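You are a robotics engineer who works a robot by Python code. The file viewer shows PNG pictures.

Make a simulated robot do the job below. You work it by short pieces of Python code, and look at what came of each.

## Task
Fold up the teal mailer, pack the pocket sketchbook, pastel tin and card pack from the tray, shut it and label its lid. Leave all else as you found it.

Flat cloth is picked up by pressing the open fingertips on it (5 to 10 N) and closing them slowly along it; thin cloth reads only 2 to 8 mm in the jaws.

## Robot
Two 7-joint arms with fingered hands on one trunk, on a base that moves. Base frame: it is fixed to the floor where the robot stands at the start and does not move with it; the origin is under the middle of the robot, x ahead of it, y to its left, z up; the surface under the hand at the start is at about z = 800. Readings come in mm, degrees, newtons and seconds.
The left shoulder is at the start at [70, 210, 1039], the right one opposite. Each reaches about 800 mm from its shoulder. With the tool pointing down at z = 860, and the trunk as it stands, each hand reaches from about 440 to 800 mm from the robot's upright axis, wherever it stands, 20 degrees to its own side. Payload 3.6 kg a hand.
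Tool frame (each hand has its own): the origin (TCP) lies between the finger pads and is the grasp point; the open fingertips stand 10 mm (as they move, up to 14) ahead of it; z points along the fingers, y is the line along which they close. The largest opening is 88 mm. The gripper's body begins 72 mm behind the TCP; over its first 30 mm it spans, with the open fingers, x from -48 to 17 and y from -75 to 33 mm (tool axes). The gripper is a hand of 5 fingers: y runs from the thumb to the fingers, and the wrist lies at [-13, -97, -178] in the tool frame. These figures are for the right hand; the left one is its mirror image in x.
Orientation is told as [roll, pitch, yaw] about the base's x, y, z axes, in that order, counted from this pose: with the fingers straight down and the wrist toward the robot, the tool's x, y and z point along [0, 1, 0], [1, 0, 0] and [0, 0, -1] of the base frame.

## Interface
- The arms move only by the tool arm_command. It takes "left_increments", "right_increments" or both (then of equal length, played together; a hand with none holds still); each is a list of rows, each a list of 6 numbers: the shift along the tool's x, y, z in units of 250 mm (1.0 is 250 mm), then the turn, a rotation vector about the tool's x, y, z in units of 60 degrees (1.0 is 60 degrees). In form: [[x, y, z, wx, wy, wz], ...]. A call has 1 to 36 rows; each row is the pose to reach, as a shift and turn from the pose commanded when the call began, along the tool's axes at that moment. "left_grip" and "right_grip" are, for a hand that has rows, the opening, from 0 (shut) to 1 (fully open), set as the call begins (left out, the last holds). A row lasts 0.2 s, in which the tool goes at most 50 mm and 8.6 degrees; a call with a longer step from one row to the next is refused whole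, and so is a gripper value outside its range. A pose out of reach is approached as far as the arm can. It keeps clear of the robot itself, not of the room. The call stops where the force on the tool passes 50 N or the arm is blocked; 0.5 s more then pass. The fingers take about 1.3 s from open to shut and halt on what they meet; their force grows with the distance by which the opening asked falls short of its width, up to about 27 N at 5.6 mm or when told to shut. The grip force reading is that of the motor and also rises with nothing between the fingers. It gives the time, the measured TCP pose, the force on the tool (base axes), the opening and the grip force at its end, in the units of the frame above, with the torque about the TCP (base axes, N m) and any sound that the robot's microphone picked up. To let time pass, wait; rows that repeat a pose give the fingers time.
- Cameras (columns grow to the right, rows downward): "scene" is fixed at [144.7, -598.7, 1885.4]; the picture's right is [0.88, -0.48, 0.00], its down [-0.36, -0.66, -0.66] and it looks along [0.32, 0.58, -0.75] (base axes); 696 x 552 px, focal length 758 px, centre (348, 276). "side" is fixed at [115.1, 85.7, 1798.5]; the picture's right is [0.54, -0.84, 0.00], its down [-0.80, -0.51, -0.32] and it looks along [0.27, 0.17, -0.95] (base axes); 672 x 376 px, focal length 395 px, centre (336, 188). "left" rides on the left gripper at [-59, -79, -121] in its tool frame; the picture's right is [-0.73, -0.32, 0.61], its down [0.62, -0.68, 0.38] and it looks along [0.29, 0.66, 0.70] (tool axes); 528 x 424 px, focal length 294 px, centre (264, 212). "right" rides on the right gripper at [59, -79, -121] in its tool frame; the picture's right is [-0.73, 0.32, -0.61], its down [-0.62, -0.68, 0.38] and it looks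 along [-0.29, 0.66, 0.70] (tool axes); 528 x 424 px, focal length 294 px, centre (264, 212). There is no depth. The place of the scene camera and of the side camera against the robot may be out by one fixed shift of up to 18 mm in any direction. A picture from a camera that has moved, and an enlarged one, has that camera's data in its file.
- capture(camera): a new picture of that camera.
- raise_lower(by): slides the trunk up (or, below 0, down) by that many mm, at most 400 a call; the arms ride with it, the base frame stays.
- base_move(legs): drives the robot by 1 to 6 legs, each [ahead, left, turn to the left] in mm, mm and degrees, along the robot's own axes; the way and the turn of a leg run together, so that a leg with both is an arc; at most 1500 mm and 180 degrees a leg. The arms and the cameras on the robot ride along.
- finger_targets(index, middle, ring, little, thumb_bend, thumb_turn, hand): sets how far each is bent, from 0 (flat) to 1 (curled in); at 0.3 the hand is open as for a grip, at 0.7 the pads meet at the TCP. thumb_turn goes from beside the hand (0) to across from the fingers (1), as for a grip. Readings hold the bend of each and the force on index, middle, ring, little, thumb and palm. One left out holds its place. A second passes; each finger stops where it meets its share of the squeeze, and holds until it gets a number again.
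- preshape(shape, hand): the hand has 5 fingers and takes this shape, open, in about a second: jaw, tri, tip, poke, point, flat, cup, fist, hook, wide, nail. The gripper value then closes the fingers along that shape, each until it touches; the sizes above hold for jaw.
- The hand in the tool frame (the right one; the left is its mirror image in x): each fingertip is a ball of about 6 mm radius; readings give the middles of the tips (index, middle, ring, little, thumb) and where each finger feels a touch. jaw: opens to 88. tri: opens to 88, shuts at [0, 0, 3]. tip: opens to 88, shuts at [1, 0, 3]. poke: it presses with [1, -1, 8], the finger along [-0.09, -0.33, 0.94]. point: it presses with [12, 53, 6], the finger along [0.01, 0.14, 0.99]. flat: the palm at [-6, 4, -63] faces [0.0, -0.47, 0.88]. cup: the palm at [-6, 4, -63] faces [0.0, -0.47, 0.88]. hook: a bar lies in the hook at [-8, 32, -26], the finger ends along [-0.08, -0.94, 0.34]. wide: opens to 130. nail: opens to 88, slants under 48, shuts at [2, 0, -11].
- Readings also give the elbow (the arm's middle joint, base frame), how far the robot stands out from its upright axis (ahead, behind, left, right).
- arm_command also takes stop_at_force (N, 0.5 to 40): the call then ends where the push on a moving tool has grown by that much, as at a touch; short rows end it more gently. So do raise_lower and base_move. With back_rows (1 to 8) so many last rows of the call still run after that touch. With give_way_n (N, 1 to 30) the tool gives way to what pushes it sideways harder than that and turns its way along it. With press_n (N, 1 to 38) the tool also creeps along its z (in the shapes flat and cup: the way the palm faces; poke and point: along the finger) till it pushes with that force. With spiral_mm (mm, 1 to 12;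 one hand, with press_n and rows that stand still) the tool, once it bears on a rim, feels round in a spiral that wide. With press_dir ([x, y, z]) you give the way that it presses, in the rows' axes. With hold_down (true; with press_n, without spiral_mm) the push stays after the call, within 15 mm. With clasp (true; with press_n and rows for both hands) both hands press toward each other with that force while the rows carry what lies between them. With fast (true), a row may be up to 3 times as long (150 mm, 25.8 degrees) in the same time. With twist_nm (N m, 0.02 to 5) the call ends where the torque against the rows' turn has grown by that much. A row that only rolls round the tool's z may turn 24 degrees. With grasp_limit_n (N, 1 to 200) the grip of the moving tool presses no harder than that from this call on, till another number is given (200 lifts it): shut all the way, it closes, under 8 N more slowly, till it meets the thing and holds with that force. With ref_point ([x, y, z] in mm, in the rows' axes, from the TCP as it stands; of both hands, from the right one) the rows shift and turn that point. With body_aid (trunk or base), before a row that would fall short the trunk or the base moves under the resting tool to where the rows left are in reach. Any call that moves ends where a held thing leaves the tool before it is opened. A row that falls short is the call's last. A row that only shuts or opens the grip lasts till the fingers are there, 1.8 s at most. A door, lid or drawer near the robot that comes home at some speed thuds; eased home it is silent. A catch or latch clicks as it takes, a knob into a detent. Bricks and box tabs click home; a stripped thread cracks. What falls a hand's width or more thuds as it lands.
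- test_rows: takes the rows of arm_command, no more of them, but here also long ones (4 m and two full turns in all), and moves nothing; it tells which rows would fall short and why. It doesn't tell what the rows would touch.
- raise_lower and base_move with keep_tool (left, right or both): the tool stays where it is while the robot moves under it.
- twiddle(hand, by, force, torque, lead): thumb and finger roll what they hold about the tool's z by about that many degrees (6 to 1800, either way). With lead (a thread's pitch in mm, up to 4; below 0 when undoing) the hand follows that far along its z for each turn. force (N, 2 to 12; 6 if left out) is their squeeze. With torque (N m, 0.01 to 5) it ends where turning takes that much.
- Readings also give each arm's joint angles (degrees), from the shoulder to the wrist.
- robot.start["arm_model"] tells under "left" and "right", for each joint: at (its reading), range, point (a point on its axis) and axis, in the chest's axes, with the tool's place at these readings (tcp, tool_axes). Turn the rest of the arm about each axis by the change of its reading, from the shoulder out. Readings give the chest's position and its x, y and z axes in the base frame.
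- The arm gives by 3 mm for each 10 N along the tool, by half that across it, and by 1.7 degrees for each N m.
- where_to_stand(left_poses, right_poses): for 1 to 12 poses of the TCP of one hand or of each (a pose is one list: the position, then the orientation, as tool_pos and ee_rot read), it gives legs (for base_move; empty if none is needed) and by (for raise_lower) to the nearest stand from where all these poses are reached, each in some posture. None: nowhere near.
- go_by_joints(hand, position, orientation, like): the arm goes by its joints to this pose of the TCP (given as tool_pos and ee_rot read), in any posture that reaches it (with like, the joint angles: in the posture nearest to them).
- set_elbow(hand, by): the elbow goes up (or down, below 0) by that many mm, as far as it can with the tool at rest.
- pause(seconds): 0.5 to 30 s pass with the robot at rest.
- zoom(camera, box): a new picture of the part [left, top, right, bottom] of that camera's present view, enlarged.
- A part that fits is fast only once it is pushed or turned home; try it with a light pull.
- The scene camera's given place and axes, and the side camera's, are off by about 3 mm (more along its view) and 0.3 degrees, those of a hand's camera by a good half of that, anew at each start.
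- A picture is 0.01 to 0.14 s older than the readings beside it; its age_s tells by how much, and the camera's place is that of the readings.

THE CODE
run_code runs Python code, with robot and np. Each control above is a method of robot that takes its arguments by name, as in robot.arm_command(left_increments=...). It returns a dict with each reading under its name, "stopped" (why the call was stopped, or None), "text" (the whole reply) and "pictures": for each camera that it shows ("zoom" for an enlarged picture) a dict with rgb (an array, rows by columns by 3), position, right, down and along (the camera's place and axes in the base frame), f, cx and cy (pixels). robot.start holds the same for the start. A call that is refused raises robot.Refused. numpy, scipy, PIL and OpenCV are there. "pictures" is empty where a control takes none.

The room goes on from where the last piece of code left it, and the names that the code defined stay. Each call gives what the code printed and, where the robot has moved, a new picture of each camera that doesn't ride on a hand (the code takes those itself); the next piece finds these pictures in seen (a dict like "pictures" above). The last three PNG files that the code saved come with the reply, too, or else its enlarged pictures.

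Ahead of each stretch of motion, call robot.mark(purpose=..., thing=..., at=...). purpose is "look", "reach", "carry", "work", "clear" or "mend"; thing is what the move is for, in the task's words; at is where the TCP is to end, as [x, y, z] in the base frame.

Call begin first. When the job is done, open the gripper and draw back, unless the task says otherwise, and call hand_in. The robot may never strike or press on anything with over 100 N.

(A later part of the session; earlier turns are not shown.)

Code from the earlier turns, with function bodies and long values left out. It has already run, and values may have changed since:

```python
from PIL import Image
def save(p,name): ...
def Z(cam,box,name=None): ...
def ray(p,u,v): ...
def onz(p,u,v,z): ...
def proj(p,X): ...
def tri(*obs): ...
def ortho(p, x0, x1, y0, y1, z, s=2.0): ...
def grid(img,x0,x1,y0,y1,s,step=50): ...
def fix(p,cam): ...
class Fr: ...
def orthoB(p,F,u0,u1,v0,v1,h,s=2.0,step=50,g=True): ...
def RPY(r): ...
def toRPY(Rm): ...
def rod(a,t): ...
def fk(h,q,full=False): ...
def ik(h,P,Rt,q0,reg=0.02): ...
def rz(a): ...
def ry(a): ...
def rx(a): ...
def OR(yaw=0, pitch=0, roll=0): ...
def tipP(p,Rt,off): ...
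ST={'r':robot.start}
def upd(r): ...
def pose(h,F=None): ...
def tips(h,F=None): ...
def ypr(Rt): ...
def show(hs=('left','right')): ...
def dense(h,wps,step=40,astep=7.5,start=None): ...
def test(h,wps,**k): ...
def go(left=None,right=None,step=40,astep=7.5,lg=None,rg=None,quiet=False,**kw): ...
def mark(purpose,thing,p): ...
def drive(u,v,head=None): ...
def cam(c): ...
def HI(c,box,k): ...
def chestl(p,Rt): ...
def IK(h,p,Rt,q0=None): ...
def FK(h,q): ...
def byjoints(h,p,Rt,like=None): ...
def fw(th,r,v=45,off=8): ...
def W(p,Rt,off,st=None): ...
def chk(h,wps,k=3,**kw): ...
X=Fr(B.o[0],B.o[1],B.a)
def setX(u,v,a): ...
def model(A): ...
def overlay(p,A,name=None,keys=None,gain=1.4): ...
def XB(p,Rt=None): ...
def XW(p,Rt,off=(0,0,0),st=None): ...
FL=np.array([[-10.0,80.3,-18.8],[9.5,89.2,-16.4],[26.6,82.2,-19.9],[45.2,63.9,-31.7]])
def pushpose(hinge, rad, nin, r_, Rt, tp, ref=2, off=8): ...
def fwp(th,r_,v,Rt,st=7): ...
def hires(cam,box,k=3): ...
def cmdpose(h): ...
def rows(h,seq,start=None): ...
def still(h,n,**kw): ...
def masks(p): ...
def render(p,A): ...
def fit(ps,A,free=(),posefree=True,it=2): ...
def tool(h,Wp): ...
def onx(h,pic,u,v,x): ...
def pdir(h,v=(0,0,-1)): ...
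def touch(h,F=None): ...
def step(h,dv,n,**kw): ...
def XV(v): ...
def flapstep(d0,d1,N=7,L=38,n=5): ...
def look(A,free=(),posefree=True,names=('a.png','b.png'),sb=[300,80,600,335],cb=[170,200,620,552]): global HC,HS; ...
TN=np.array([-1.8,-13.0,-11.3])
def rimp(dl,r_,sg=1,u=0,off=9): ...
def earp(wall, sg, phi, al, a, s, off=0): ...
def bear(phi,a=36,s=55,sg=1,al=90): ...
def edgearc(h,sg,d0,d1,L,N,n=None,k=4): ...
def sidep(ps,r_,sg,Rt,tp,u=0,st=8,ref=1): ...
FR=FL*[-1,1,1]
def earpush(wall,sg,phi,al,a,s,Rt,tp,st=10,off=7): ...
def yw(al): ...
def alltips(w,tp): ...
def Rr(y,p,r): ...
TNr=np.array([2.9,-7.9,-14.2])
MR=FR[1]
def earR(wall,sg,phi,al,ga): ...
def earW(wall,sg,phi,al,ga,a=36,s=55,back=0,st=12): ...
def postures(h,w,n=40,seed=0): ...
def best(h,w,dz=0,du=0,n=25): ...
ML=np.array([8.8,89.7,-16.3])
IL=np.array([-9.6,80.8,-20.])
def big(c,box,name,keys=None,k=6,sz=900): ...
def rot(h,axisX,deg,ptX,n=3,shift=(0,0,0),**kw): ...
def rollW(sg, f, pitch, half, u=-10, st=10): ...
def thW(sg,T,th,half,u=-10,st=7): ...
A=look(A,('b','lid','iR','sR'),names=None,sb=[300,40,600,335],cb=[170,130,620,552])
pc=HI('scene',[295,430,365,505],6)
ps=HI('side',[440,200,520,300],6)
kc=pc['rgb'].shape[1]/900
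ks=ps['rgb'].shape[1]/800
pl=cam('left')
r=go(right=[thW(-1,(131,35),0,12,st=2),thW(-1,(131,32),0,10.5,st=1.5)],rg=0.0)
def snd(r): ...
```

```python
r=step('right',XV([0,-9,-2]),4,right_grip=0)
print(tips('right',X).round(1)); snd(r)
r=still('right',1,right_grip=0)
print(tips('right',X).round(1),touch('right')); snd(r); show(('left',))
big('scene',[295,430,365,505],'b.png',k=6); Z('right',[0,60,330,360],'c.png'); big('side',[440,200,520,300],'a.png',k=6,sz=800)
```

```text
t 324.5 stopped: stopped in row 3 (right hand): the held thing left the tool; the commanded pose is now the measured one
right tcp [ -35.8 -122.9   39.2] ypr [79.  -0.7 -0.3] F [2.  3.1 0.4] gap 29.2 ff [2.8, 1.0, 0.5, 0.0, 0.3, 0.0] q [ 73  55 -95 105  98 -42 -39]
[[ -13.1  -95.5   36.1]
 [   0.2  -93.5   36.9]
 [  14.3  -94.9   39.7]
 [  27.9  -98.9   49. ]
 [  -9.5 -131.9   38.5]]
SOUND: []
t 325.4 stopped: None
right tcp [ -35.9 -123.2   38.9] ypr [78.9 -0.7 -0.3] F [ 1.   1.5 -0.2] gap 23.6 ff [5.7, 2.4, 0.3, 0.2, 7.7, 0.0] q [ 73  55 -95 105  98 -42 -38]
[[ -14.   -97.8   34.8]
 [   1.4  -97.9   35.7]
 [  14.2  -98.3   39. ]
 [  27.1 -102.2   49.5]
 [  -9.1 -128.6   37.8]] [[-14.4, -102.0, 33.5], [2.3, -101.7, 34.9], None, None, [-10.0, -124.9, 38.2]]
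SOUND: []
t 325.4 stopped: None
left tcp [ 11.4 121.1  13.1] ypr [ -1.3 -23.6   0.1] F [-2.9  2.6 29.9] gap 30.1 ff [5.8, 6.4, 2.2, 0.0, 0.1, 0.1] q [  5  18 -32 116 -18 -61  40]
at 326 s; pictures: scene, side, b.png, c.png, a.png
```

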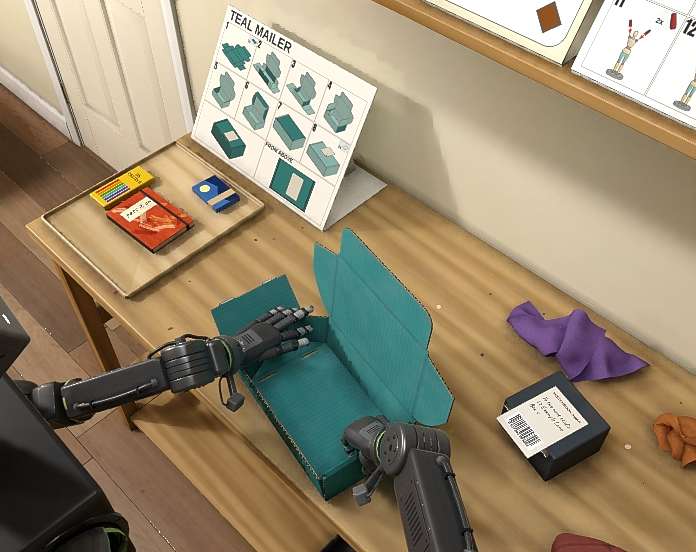

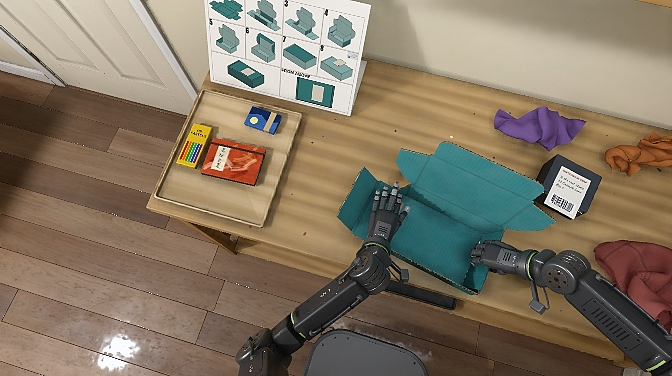

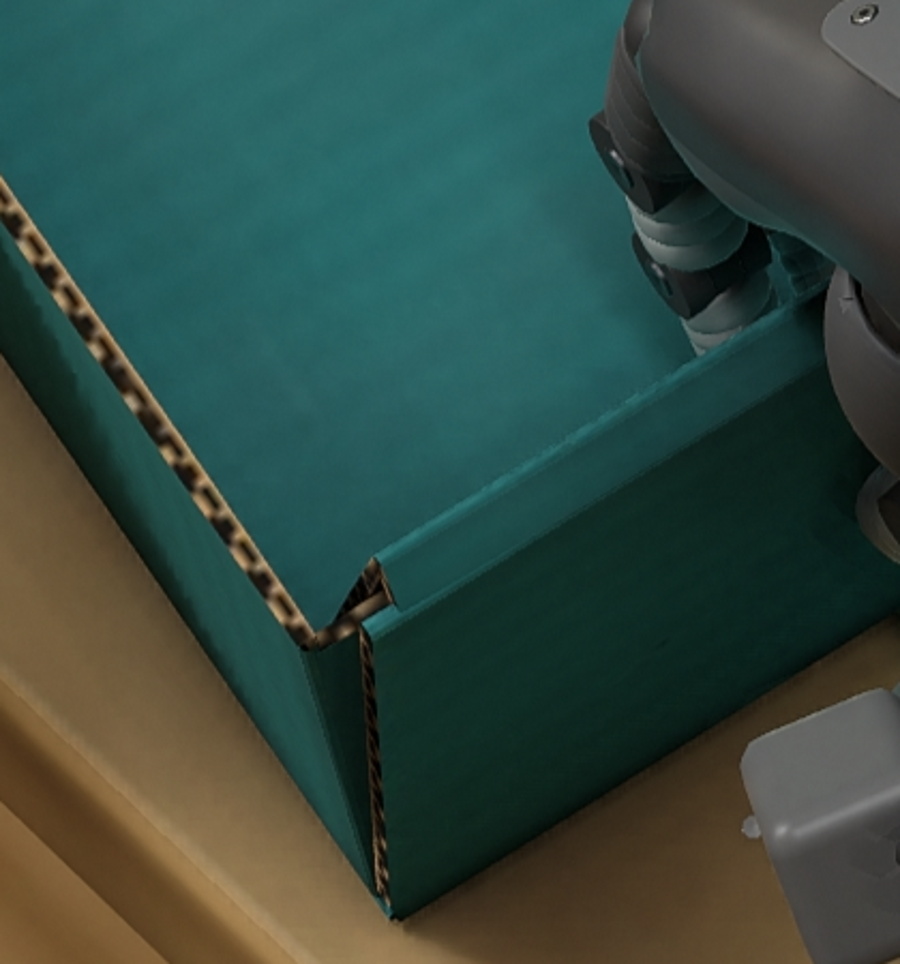

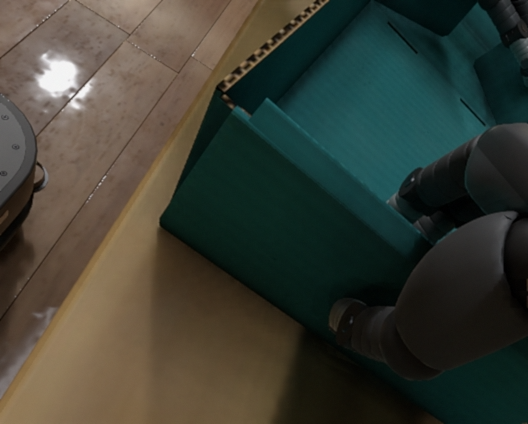

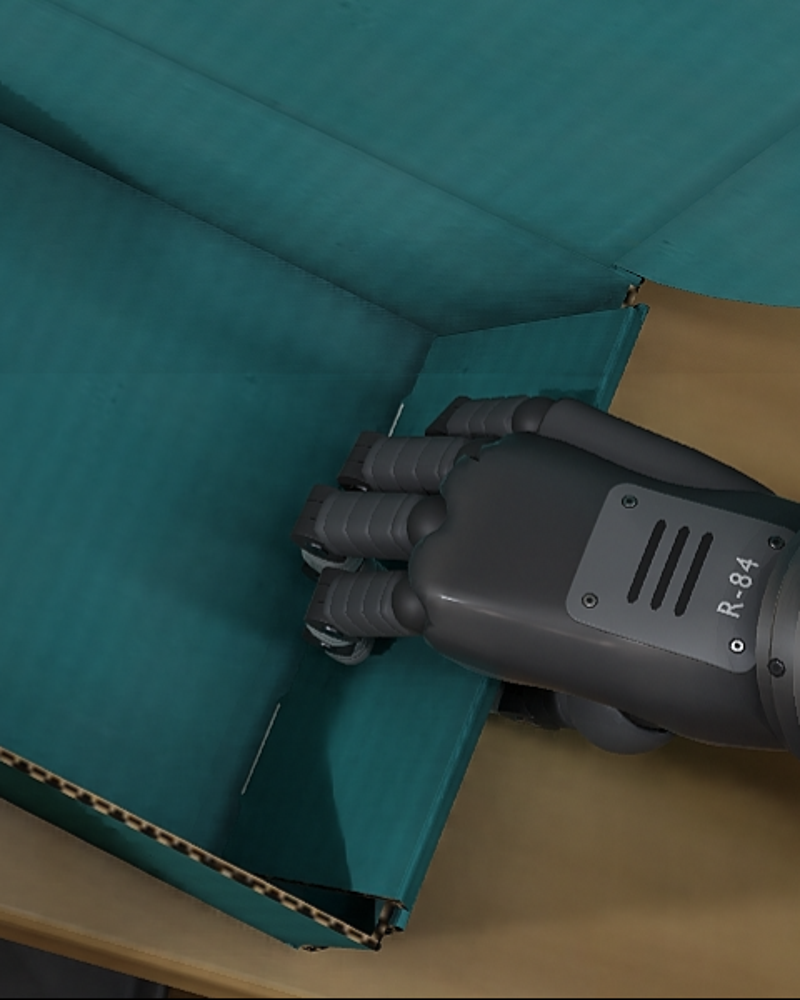

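```python
r=still('right',6)
print(tips('right',X).round(1),touch('right'),r['right_finger_force']); snd(r); show(('left',))
big('scene',[295,430,365,505],'b.png',k=6); Z('right',[0,60,330,360],'c.png'); big('side',[440,200,520,300],'a.png',k=6,sz=800)
```

```text
t 327.7 stopped: None
right tcp [ -37.  -122.9   38.1] ypr [79.2 -0.5 -0.3] F [-1.8 -2.  -0.5] gap 17.1 ff [11.2, 4.9, 1.6, 1.9, 23.9, 0.0] q [ 73  55 -95 105  98 -43 -39]
[[ -14.1 -101.7   35.4]
 [   0.4 -100.8   35.4]
 [  14.1 -101.7   38.7]
 [  25.6 -104.2   49.1]
 [  -9.7 -126.7   36.6]] [[-14.1, -104.7, 34.5], [-0.0, -104.5, 34.4], [13.8, -105.4, 37.6], [25.6, -108.6, 48.6], [-9.6, -123.8, 37.1]] 27.2
SOUND: []
t 327.7 stopped: None
left tcp [ 11.5 121.1  12.8] ypr [ -1.5 -23.4   0.2] F [-1.8  4.2 28.1] gap 29.9 ff [4.2, 7.2, 0.1, 0.0, 0.0, 0.1] q [  5  18 -32 116 -18 -61  40]
at 328 s; pictures: scene, side, b.png, c.png, a.png
```

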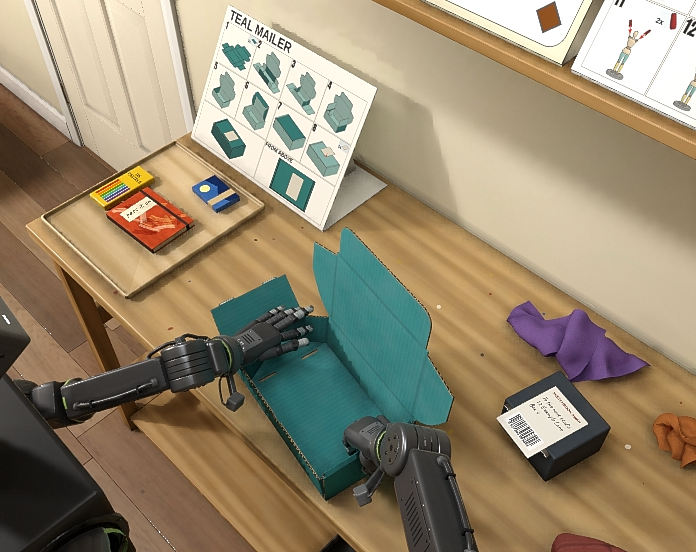

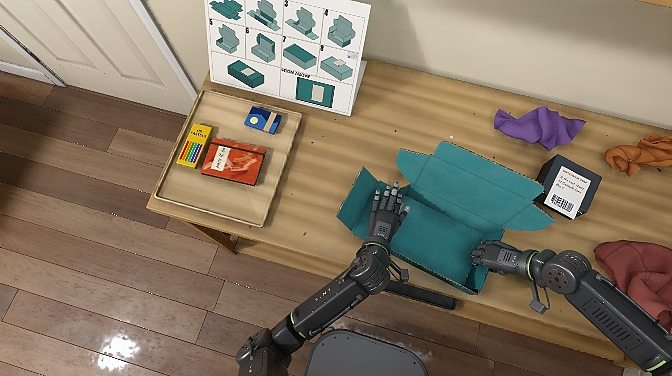

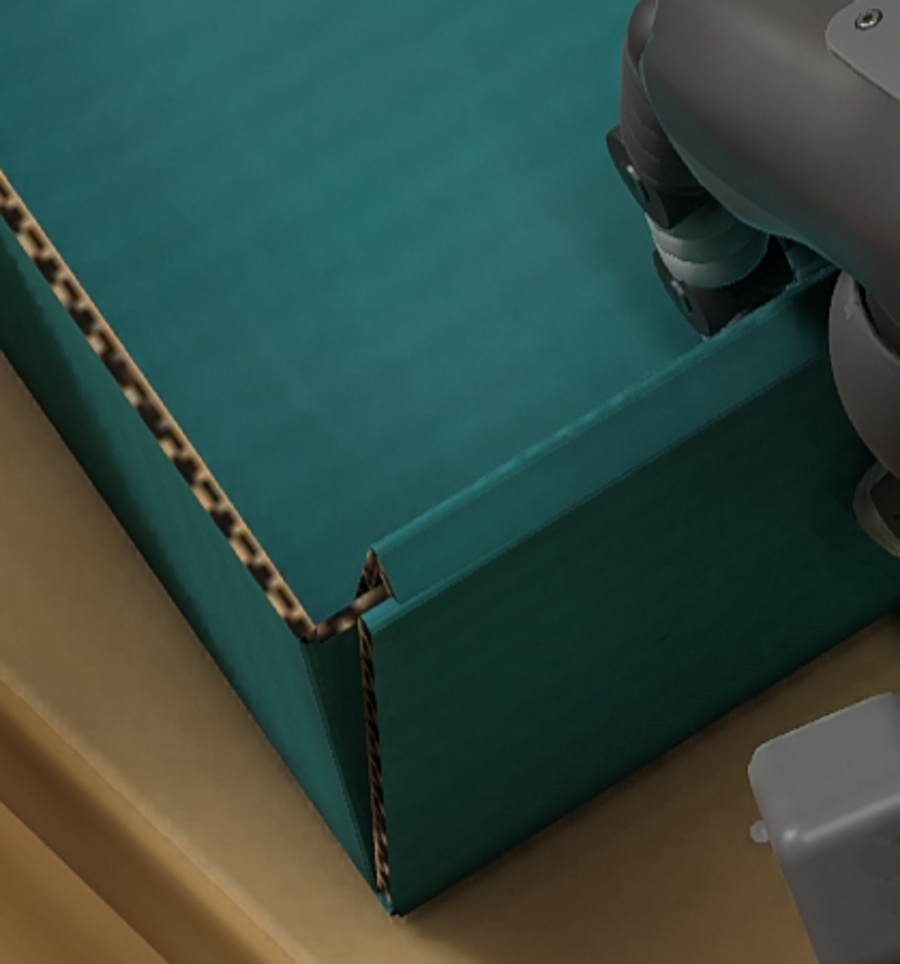

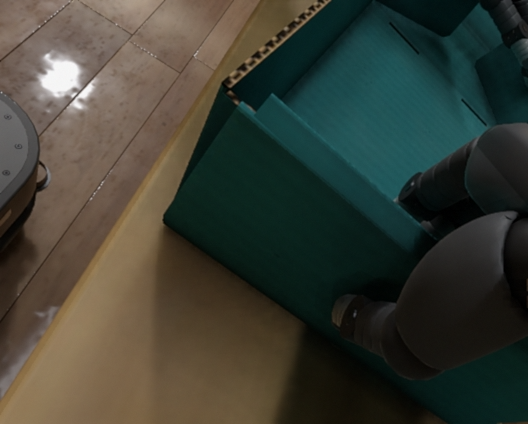

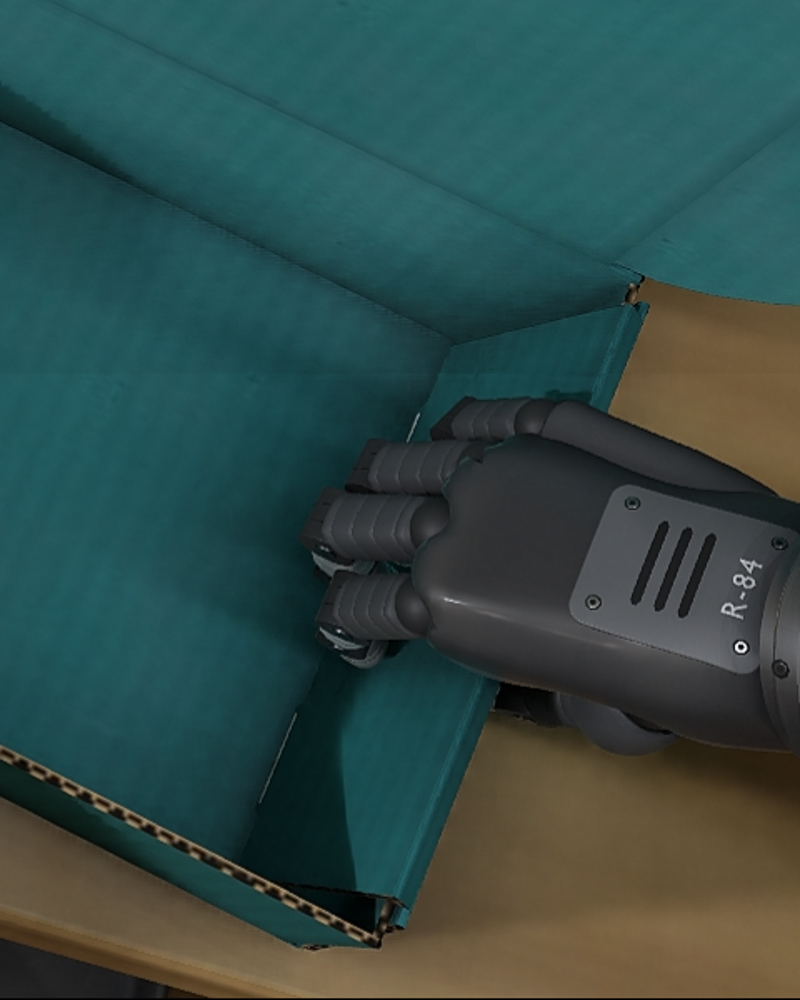

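```python
r=step('right',XV([0,-3,-21]),10,stop_at_force=30)
print(tips('right',X).round(1),touch('right'),r['right_finger_force']); snd(r); show(('left',))
big('scene',[295,430,365,505],'b.png',k=6); Z('right',[0,60,330,360],'c.png'); big('side',[440,200,520,300],'a.png',k=6,sz=800)
```

```text
t 330.4 stopped: None
right tcp [ -37.2 -126.5   26.9] ypr [79.  -0.9 -0.8] F [-4.3 -9.9 24.3] gap 16.8 ff [12.0, 3.9, 1.1, 0.4, 27.6, 0.1] q [ 71  55 -95 104  99 -41 -41]
[[ -12.8 -111.3   25.3]
 [   0.3 -110.3   26.5]
 [  13.3 -109.2   29.4]
 [  26.6 -109.2   38.2]
 [ -10.3 -126.7   27.6]] [[-13.6, -115.3, 25.9], [0.1, -115.2, 27.2], [13.7, -114.3, 28.5], [26.3, -114.4, 38.0], [-9.9, -123.9, 28.0]] 26.7
SOUND: []
t 330.4 stopped: None
left tcp [ 11.2 120.7  12.6] ypr [ -1.5 -23.3   0. ] F [ 3.1  4.3 27.9] gap 29.9 ff [3.0, 6.4, 1.8, 0.0, 0.1, 0.0] q [  6  18 -32 115 -17 -60  40]
at 330 s; pictures: scene, side, b.png, c.png, a.png
```

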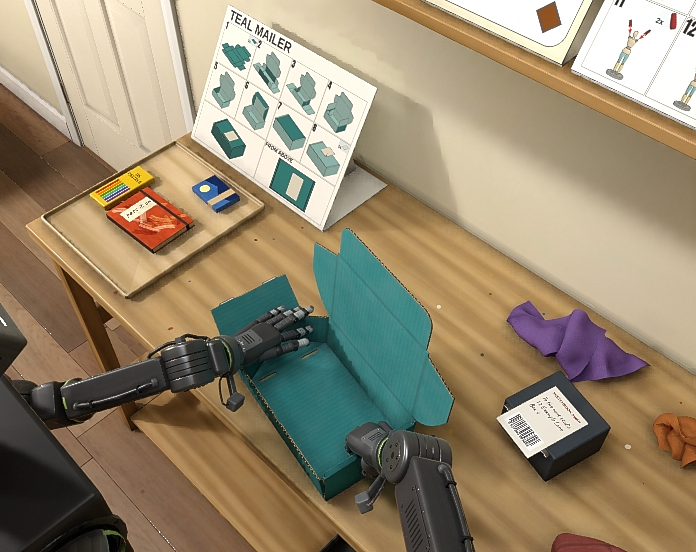

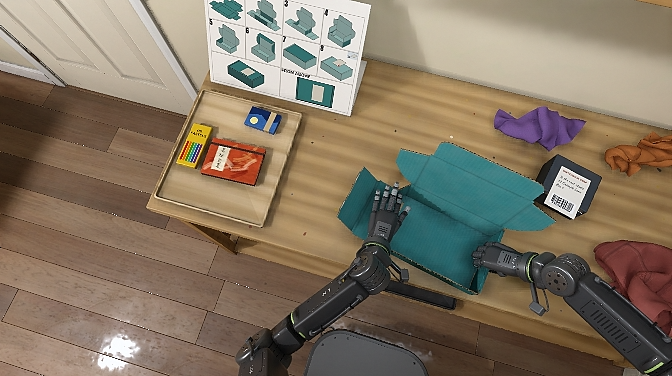

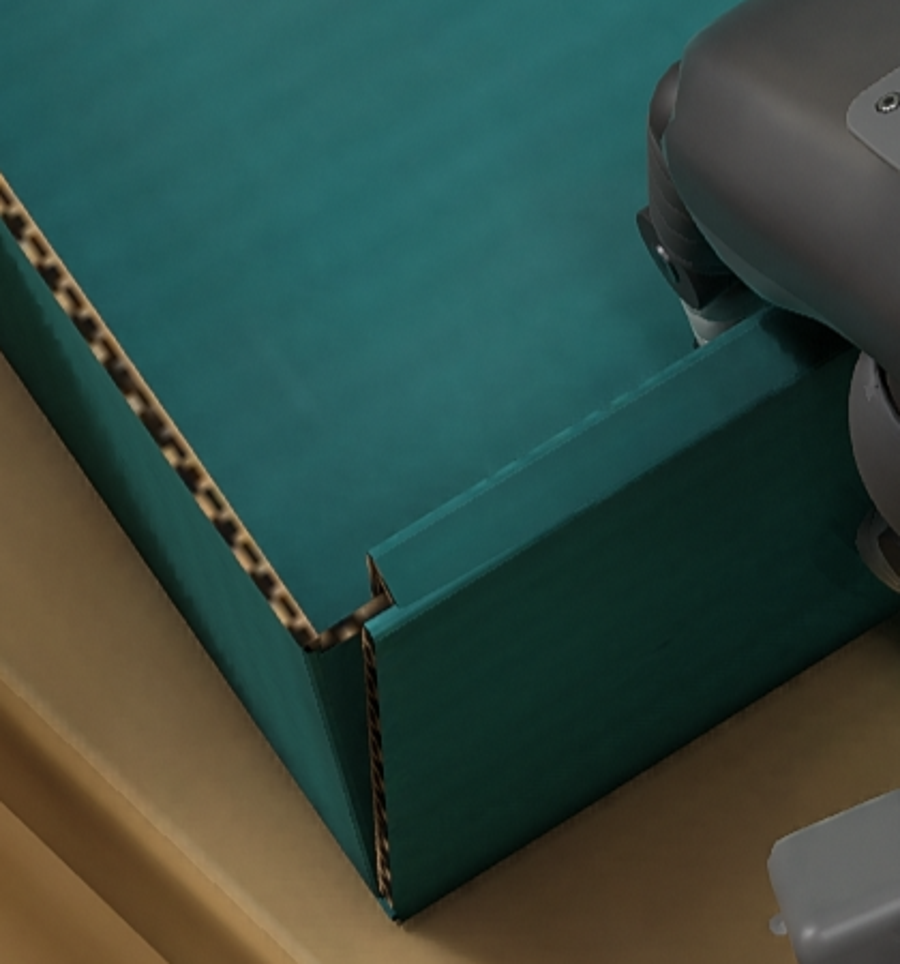

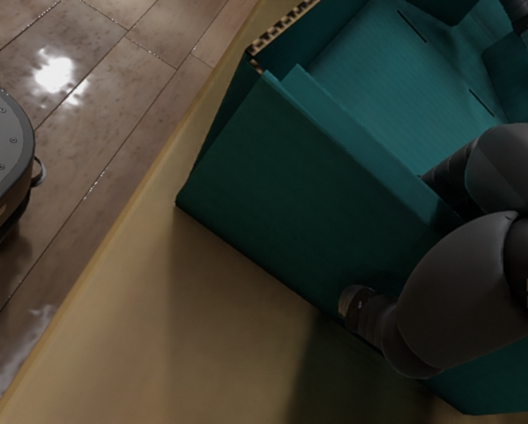

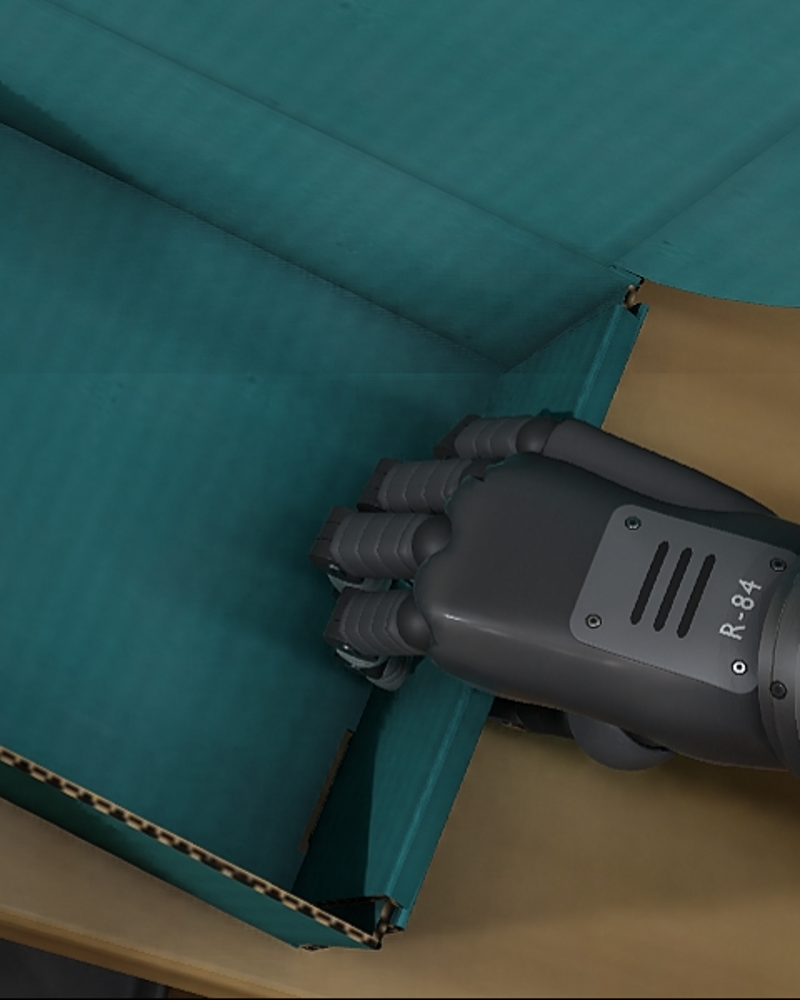

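```python
print(r['text'][-1500:]); print([k for k in r.keys() if not k.startswith(('left','right'))])
big('side',[462,258,492,288],'a.png',k=6,sz=800)
```

```text
t_still pressing with: 30
left_wrist_torque: [-0.47, 1.19, -0.25]
left_finger_gap: 29.9
left_finger_force: 5.6
left_shape: fingers
left_bend: [0.11, 0.0, 0.01, 0.0, 0.32, 0.0]
left_finger forces: [3.0, 6.4, 1.8, 0.0, 0.1, 0.0]
left_fingertips: [[-7.9, 70.1, -9.6], [9.5, 95.0, -24.1], [27.2, 80.9, -18.4], [47.3, 63.6, -30.4], [-33.1, 48.4, -39.2]]
left_touch: [[-3.8, 77.4, -9.2], [8.3, 78.5, -31.9], [22.7, 61.5, -30.4], -, -]
left_joint angles: [5.5, 17.7, -31.7, 115.1, -17.3, -60.5, 40.1]
left_elbow: [-17.8, 183.2, 864.4]
right_tool_pos: [422.2, -141.8, 826.9]
right_ee_rot: [-0.8, -0.9, 94.7]
right_wrist_force: [-1.5, -10.7, 24.3]
right_wrist_torque: [0.09, 0.02, 0.06]
right_finger_gap: 16.8
right_finger_force: 26.7
right_shape: jaw
right_bend: [0.7, 0.68, 0.66, 0.67, 0.64, 1.0]
right_finger forces: [12.0, 3.9, 1.1, 0.4, 27.6, 0.1]
right_fingertips: [[3.6, 10.2, 1.7], [-9.6, 11.2, 0.7], [-22.6, 12.3, -2.0], [-36.0, 12.4, -10.6], [1.0, -5.2, -0.8]]
right_touch: [[4.3, 6.2, 1.0], [-9.4, 6.3, -0.1], [-23.0, 7.2, -1.2], [-35.7, 7.2, -10.5], [0.6, -2.4, -1.1]]
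right_joint angles: [71.3, 54.7, -94.6, 103.9, 98.6, -41.3, -40.9]
right_elbow: [313.7, -484.5, 1091.4]
right joints allow a turn about the tool's z of: [90.0, -140.0]
trunk travel left (down, up): [-695.0, 245.0]
robot x, y, heading: [-54.5, -130.0, 16.1]
stands out: [593.0, 267.0, 357.0, 513.0]
chest position: [-61.6, -130.0, 1159.2]
chest axes: [[0.9619, 0.2732, 0.0037], [-0.2732, 0.9619, 0.0014], [-0.0032, -0.0023, 1.0]]
['stopped', 'text', 'clock', 'trunk travel left (down, up)', 'robot x, y, heading', 'stands out', 'chest position', 'chest axes', 'pictures']
at 330 s; pictures: a.png
```

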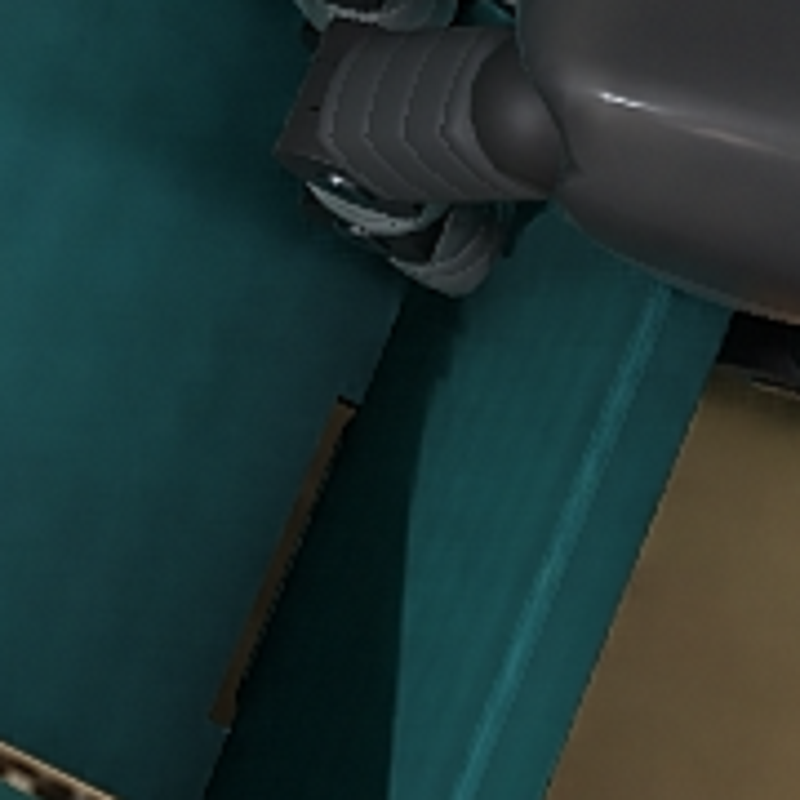

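```python
pc=big('scene',[315,465,340,490],'b.png',k=6); ps=big('side',[470,278,490,298],'a.png',k=6); Z('right',[225,25,335,115],'c.png')
```

```text
at 330 s; pictures: b.png, a.png, c.png
```

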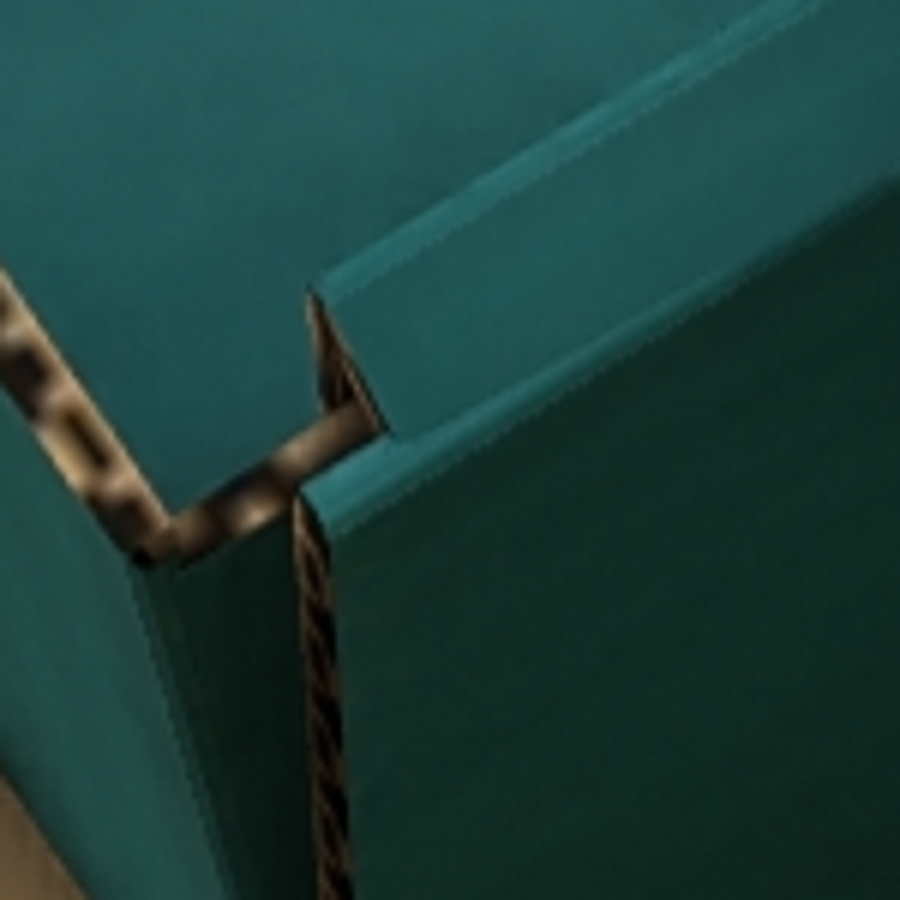

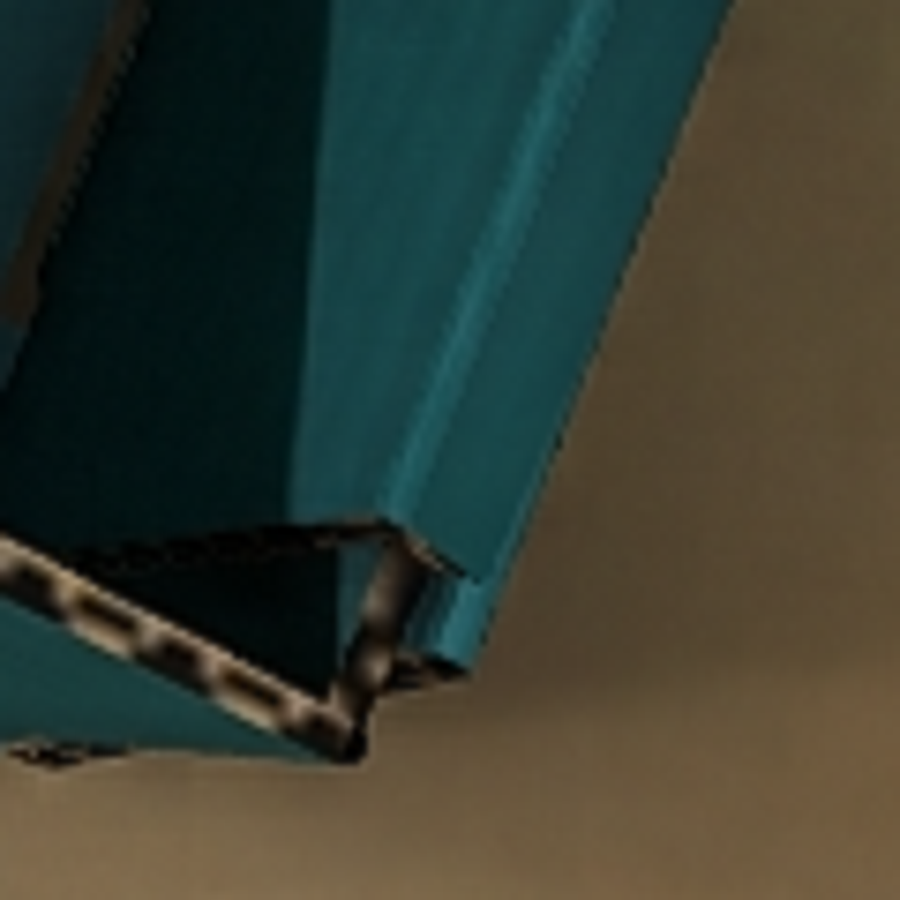

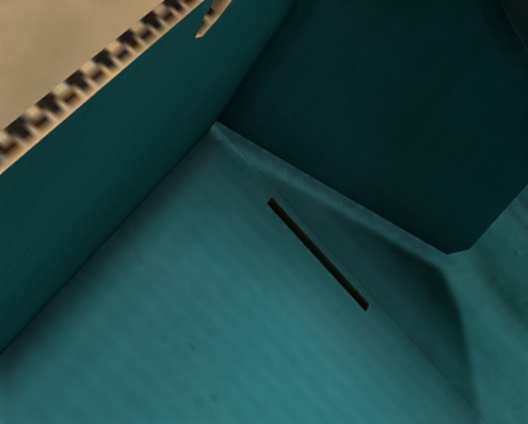

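```python
kc=pc['rgb'].shape[1]/900; ks=ps['rgb'].shape[1]/900
for nm,a,b in [('strip h1',(397,438),(475,580)),('strip h2',(322,297),(397,522)),('wall top',(150,555),(352,752)),('outer top',(330,540),(470,670))]:
    p,e=tri((pc,a[0]*kc,a[1]*kc),(ps,b[0]*ks,b[1]*ks)); print(nm,X.l(p).round(1),np.round(e,1))
```

```text
strip h1 [ -76.6 -123.8   74.2] [0.3 0.3]
strip h2 [ -76.6 -118.4   77.4] [0.2 0.2]
wall top [ -87.1 -121.9   72.4] [0.2 0.2]
outer top [ -80.8 -125.5   73. ] [0.1 0.1]
at 330 s; pictures: none, as the robot has not moved
```

```python
pR,RR=pose('right',X)
r=rot('right',RR[:,0],-18,[-5,-119,26],n=5,shift=(0,-1.5,4),right_grip=0,grasp_limit_n=16)
print(tips('right',X).round(1),touch('right')); snd(r)
r=still('right',8,press_n=30,press_dir=pdir('right'))
print(tips('right',X).round(1),touch('right')); snd(r); show(('left',))
big('scene',[295,430,365,505],'b.png',k=6); Z('right',[0,0,400,340],'c.png'); big('side',[462,258,492,298],'a.png',k=6,sz=700)
```

```text
t 332.1 stopped: None
right tcp [ -36.7 -126.3   27.4] ypr [ 80.3 -16.9  -0.7] F [ 0.4  3.6 14.2] gap 16.9 ff [8.0, 0.6, 0.8, 13.4, 20.8, 0.0] q [ 58  59 -83 100 122 -37 -70]
[[ -14.1 -110.3   27.8]
 [  -0.9 -109.2   29. ]
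 [  14.  -109.8   32. ]
 [  26.5 -106.5   42.9]
 [ -10.1 -128.    26.6]] [[-17.7, -115.5, 78.2], [-0.1, -114.1, 29.3], [14.4, -114.3, 31.0], [32.1, -115.4, 78.5], [-9.8, -124.5, 26.6]]
SOUND: []
t 334.4 stopped: None
right tcp [ -37.  -127.2   24.5] ypr [ 79.9 -17.1  -0.9] F [-0.1  5.7 28.6] gap 17.7 ff [14.5, 0.4, 1.5, 12.5, 20.6, 0.0] q [ 57  58 -82 100 122 -37 -70]
[[ -14.1 -111.3   25. ]
 [  -0.9 -110.2   26.2]
 [  13.9 -111.    28.2]
 [  26.1 -103.4   41.7]
 [ -10.2 -127.7   23.2]] [[-18.8, -116.9, 76.6], [0.2, -115.4, 27.2], [14.3, -116.2, 28.9], [30.3, -115.3, 76.7], [-10.2, -123.9, 23.3]]
SOUND: []
t 334.4 stopped: None
left tcp [ 10.3 121.6  12.3] ypr [ -1.6 -23.    0.2] F [ 4.  -0.4 29.9] gap 29.7 ff [2.7, 7.7, 0.0, 0.0, 0.0, 0.1] q [  6  17 -32 115 -18 -61  40]
at 334 s; pictures: scene, side, b.png, c.png, a.png
```

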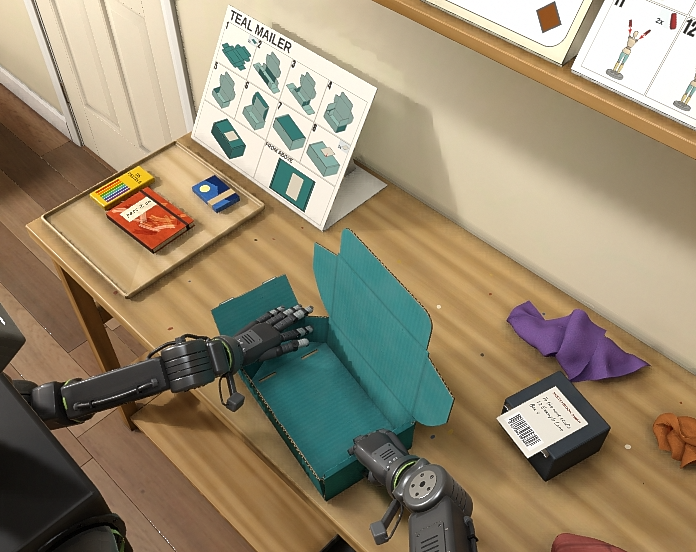

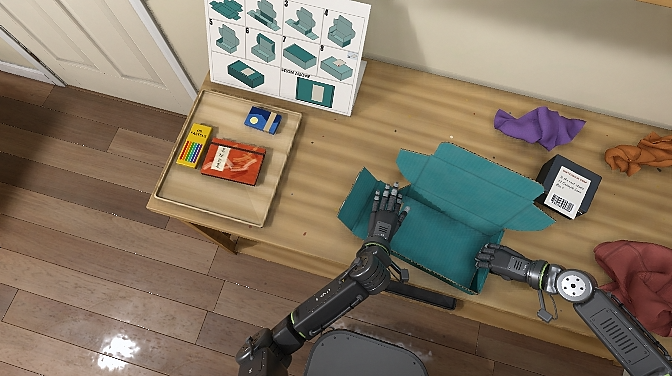

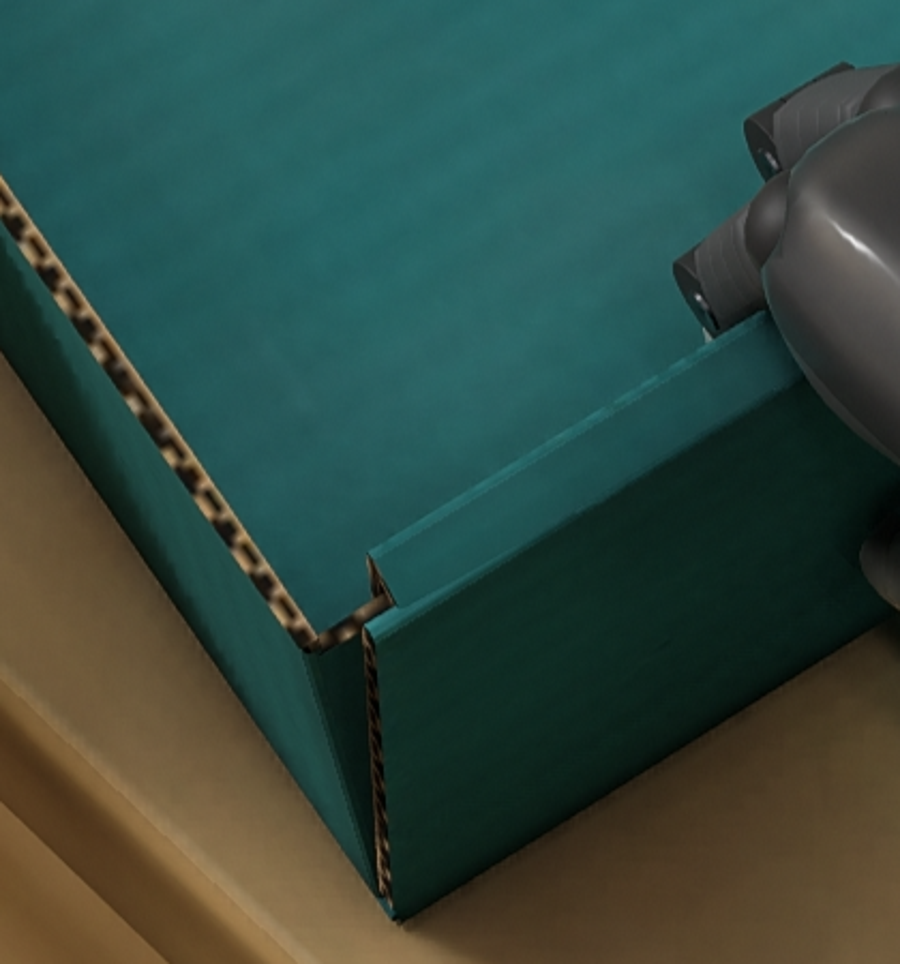

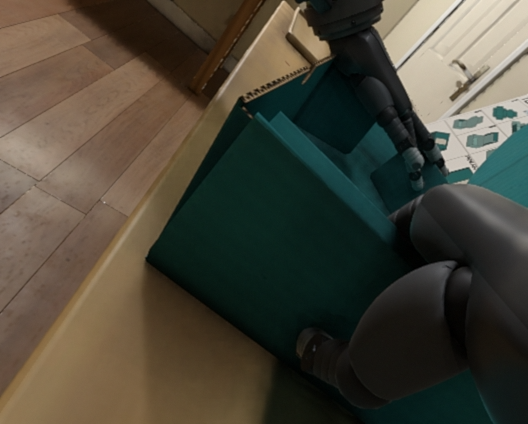

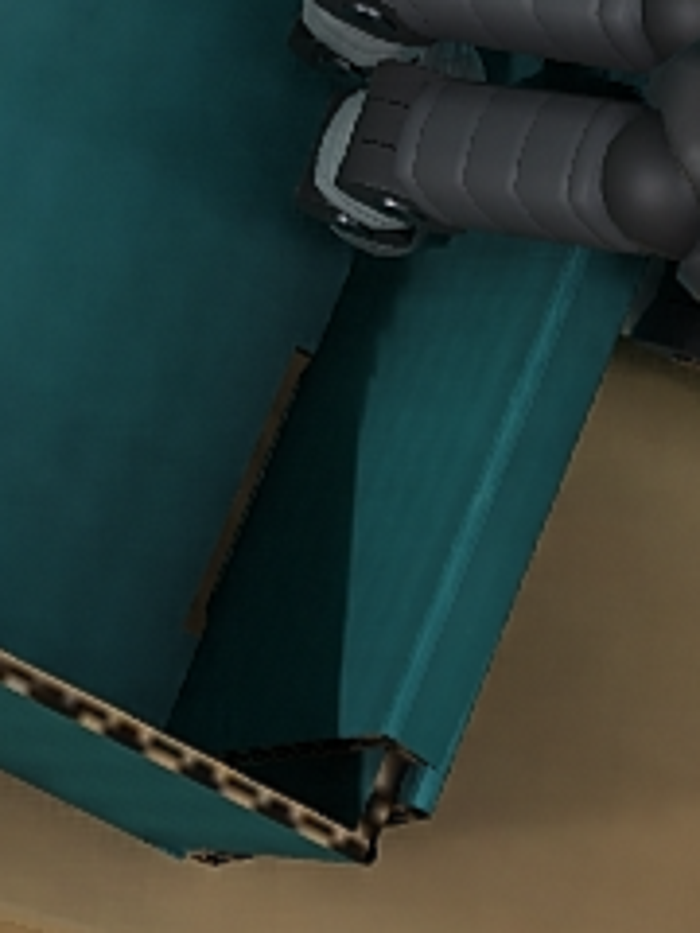

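```python
show(); print(A); print(FL,FR,ML,IL,MR,TN,TNr)
p=cam('scene'); Image.fromarray(np.asarray(p['rgb'])).resize((1392,1104)).save('a.png')
p=cam('side'); Image.fromarray(np.asarray(p['rgb'])).resize((1344,752)).save('b.png')
```

```text
t 334.4 stopped: None
left tcp [ 10.3 121.6  12.3] ypr [ -1.6 -23.    0.2] F [ 4.  -0.4 29.9] gap 29.7 ff [2.7, 7.7, 0.0, 0.0, 0.0, 0.1] q [  6  17 -32 115 -18 -61  40]
right tcp [ -37.  -127.2   24.5] ypr [ 79.9 -17.1  -0.9] F [-0.1  5.7 28.6] gap 17.7 ff [14.5, 0.4, 1.5, 12.5, 20.6, 0.0] q [ 57  58 -82 100 122 -37 -70]
{'f': 87, 'lL': np.float64(1.880468167678773), 'bL': 58, 'iL': np.float64(46.5596633872954), 'sL': np.float64(-1.1724389626991305), 'fL': np.float64(68.39737062654578), 'b': np.float64(85.59669237281909), 'lid': np.float64(-0.6842960458375443), 'fR': 90, 'bR': 90, 'iR': np.float64(139.80671129102018), 'sR': np.float64(85.68371111778193)}
[[-10.   80.3 -18.8]
 [  9.5  89.2 -16.4]
 [ 26.6  82.2 -19.9]
 [ 45.2  63.9 -31.7]] [[ 10.   80.3 -18.8]
 [ -9.5  89.2 -16.4]
 [-26.6  82.2 -19.9]
 [-45.2  63.9 -31.7]] [  8.8  89.7 -16.3] [ -9.6  80.8 -20. ] [ -9.5  89.2 -16.4] [ -1.8 -13.  -11.3] [  2.9  -7.9 -14.2]
at 334 s; pictures: a.png, b.png
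```

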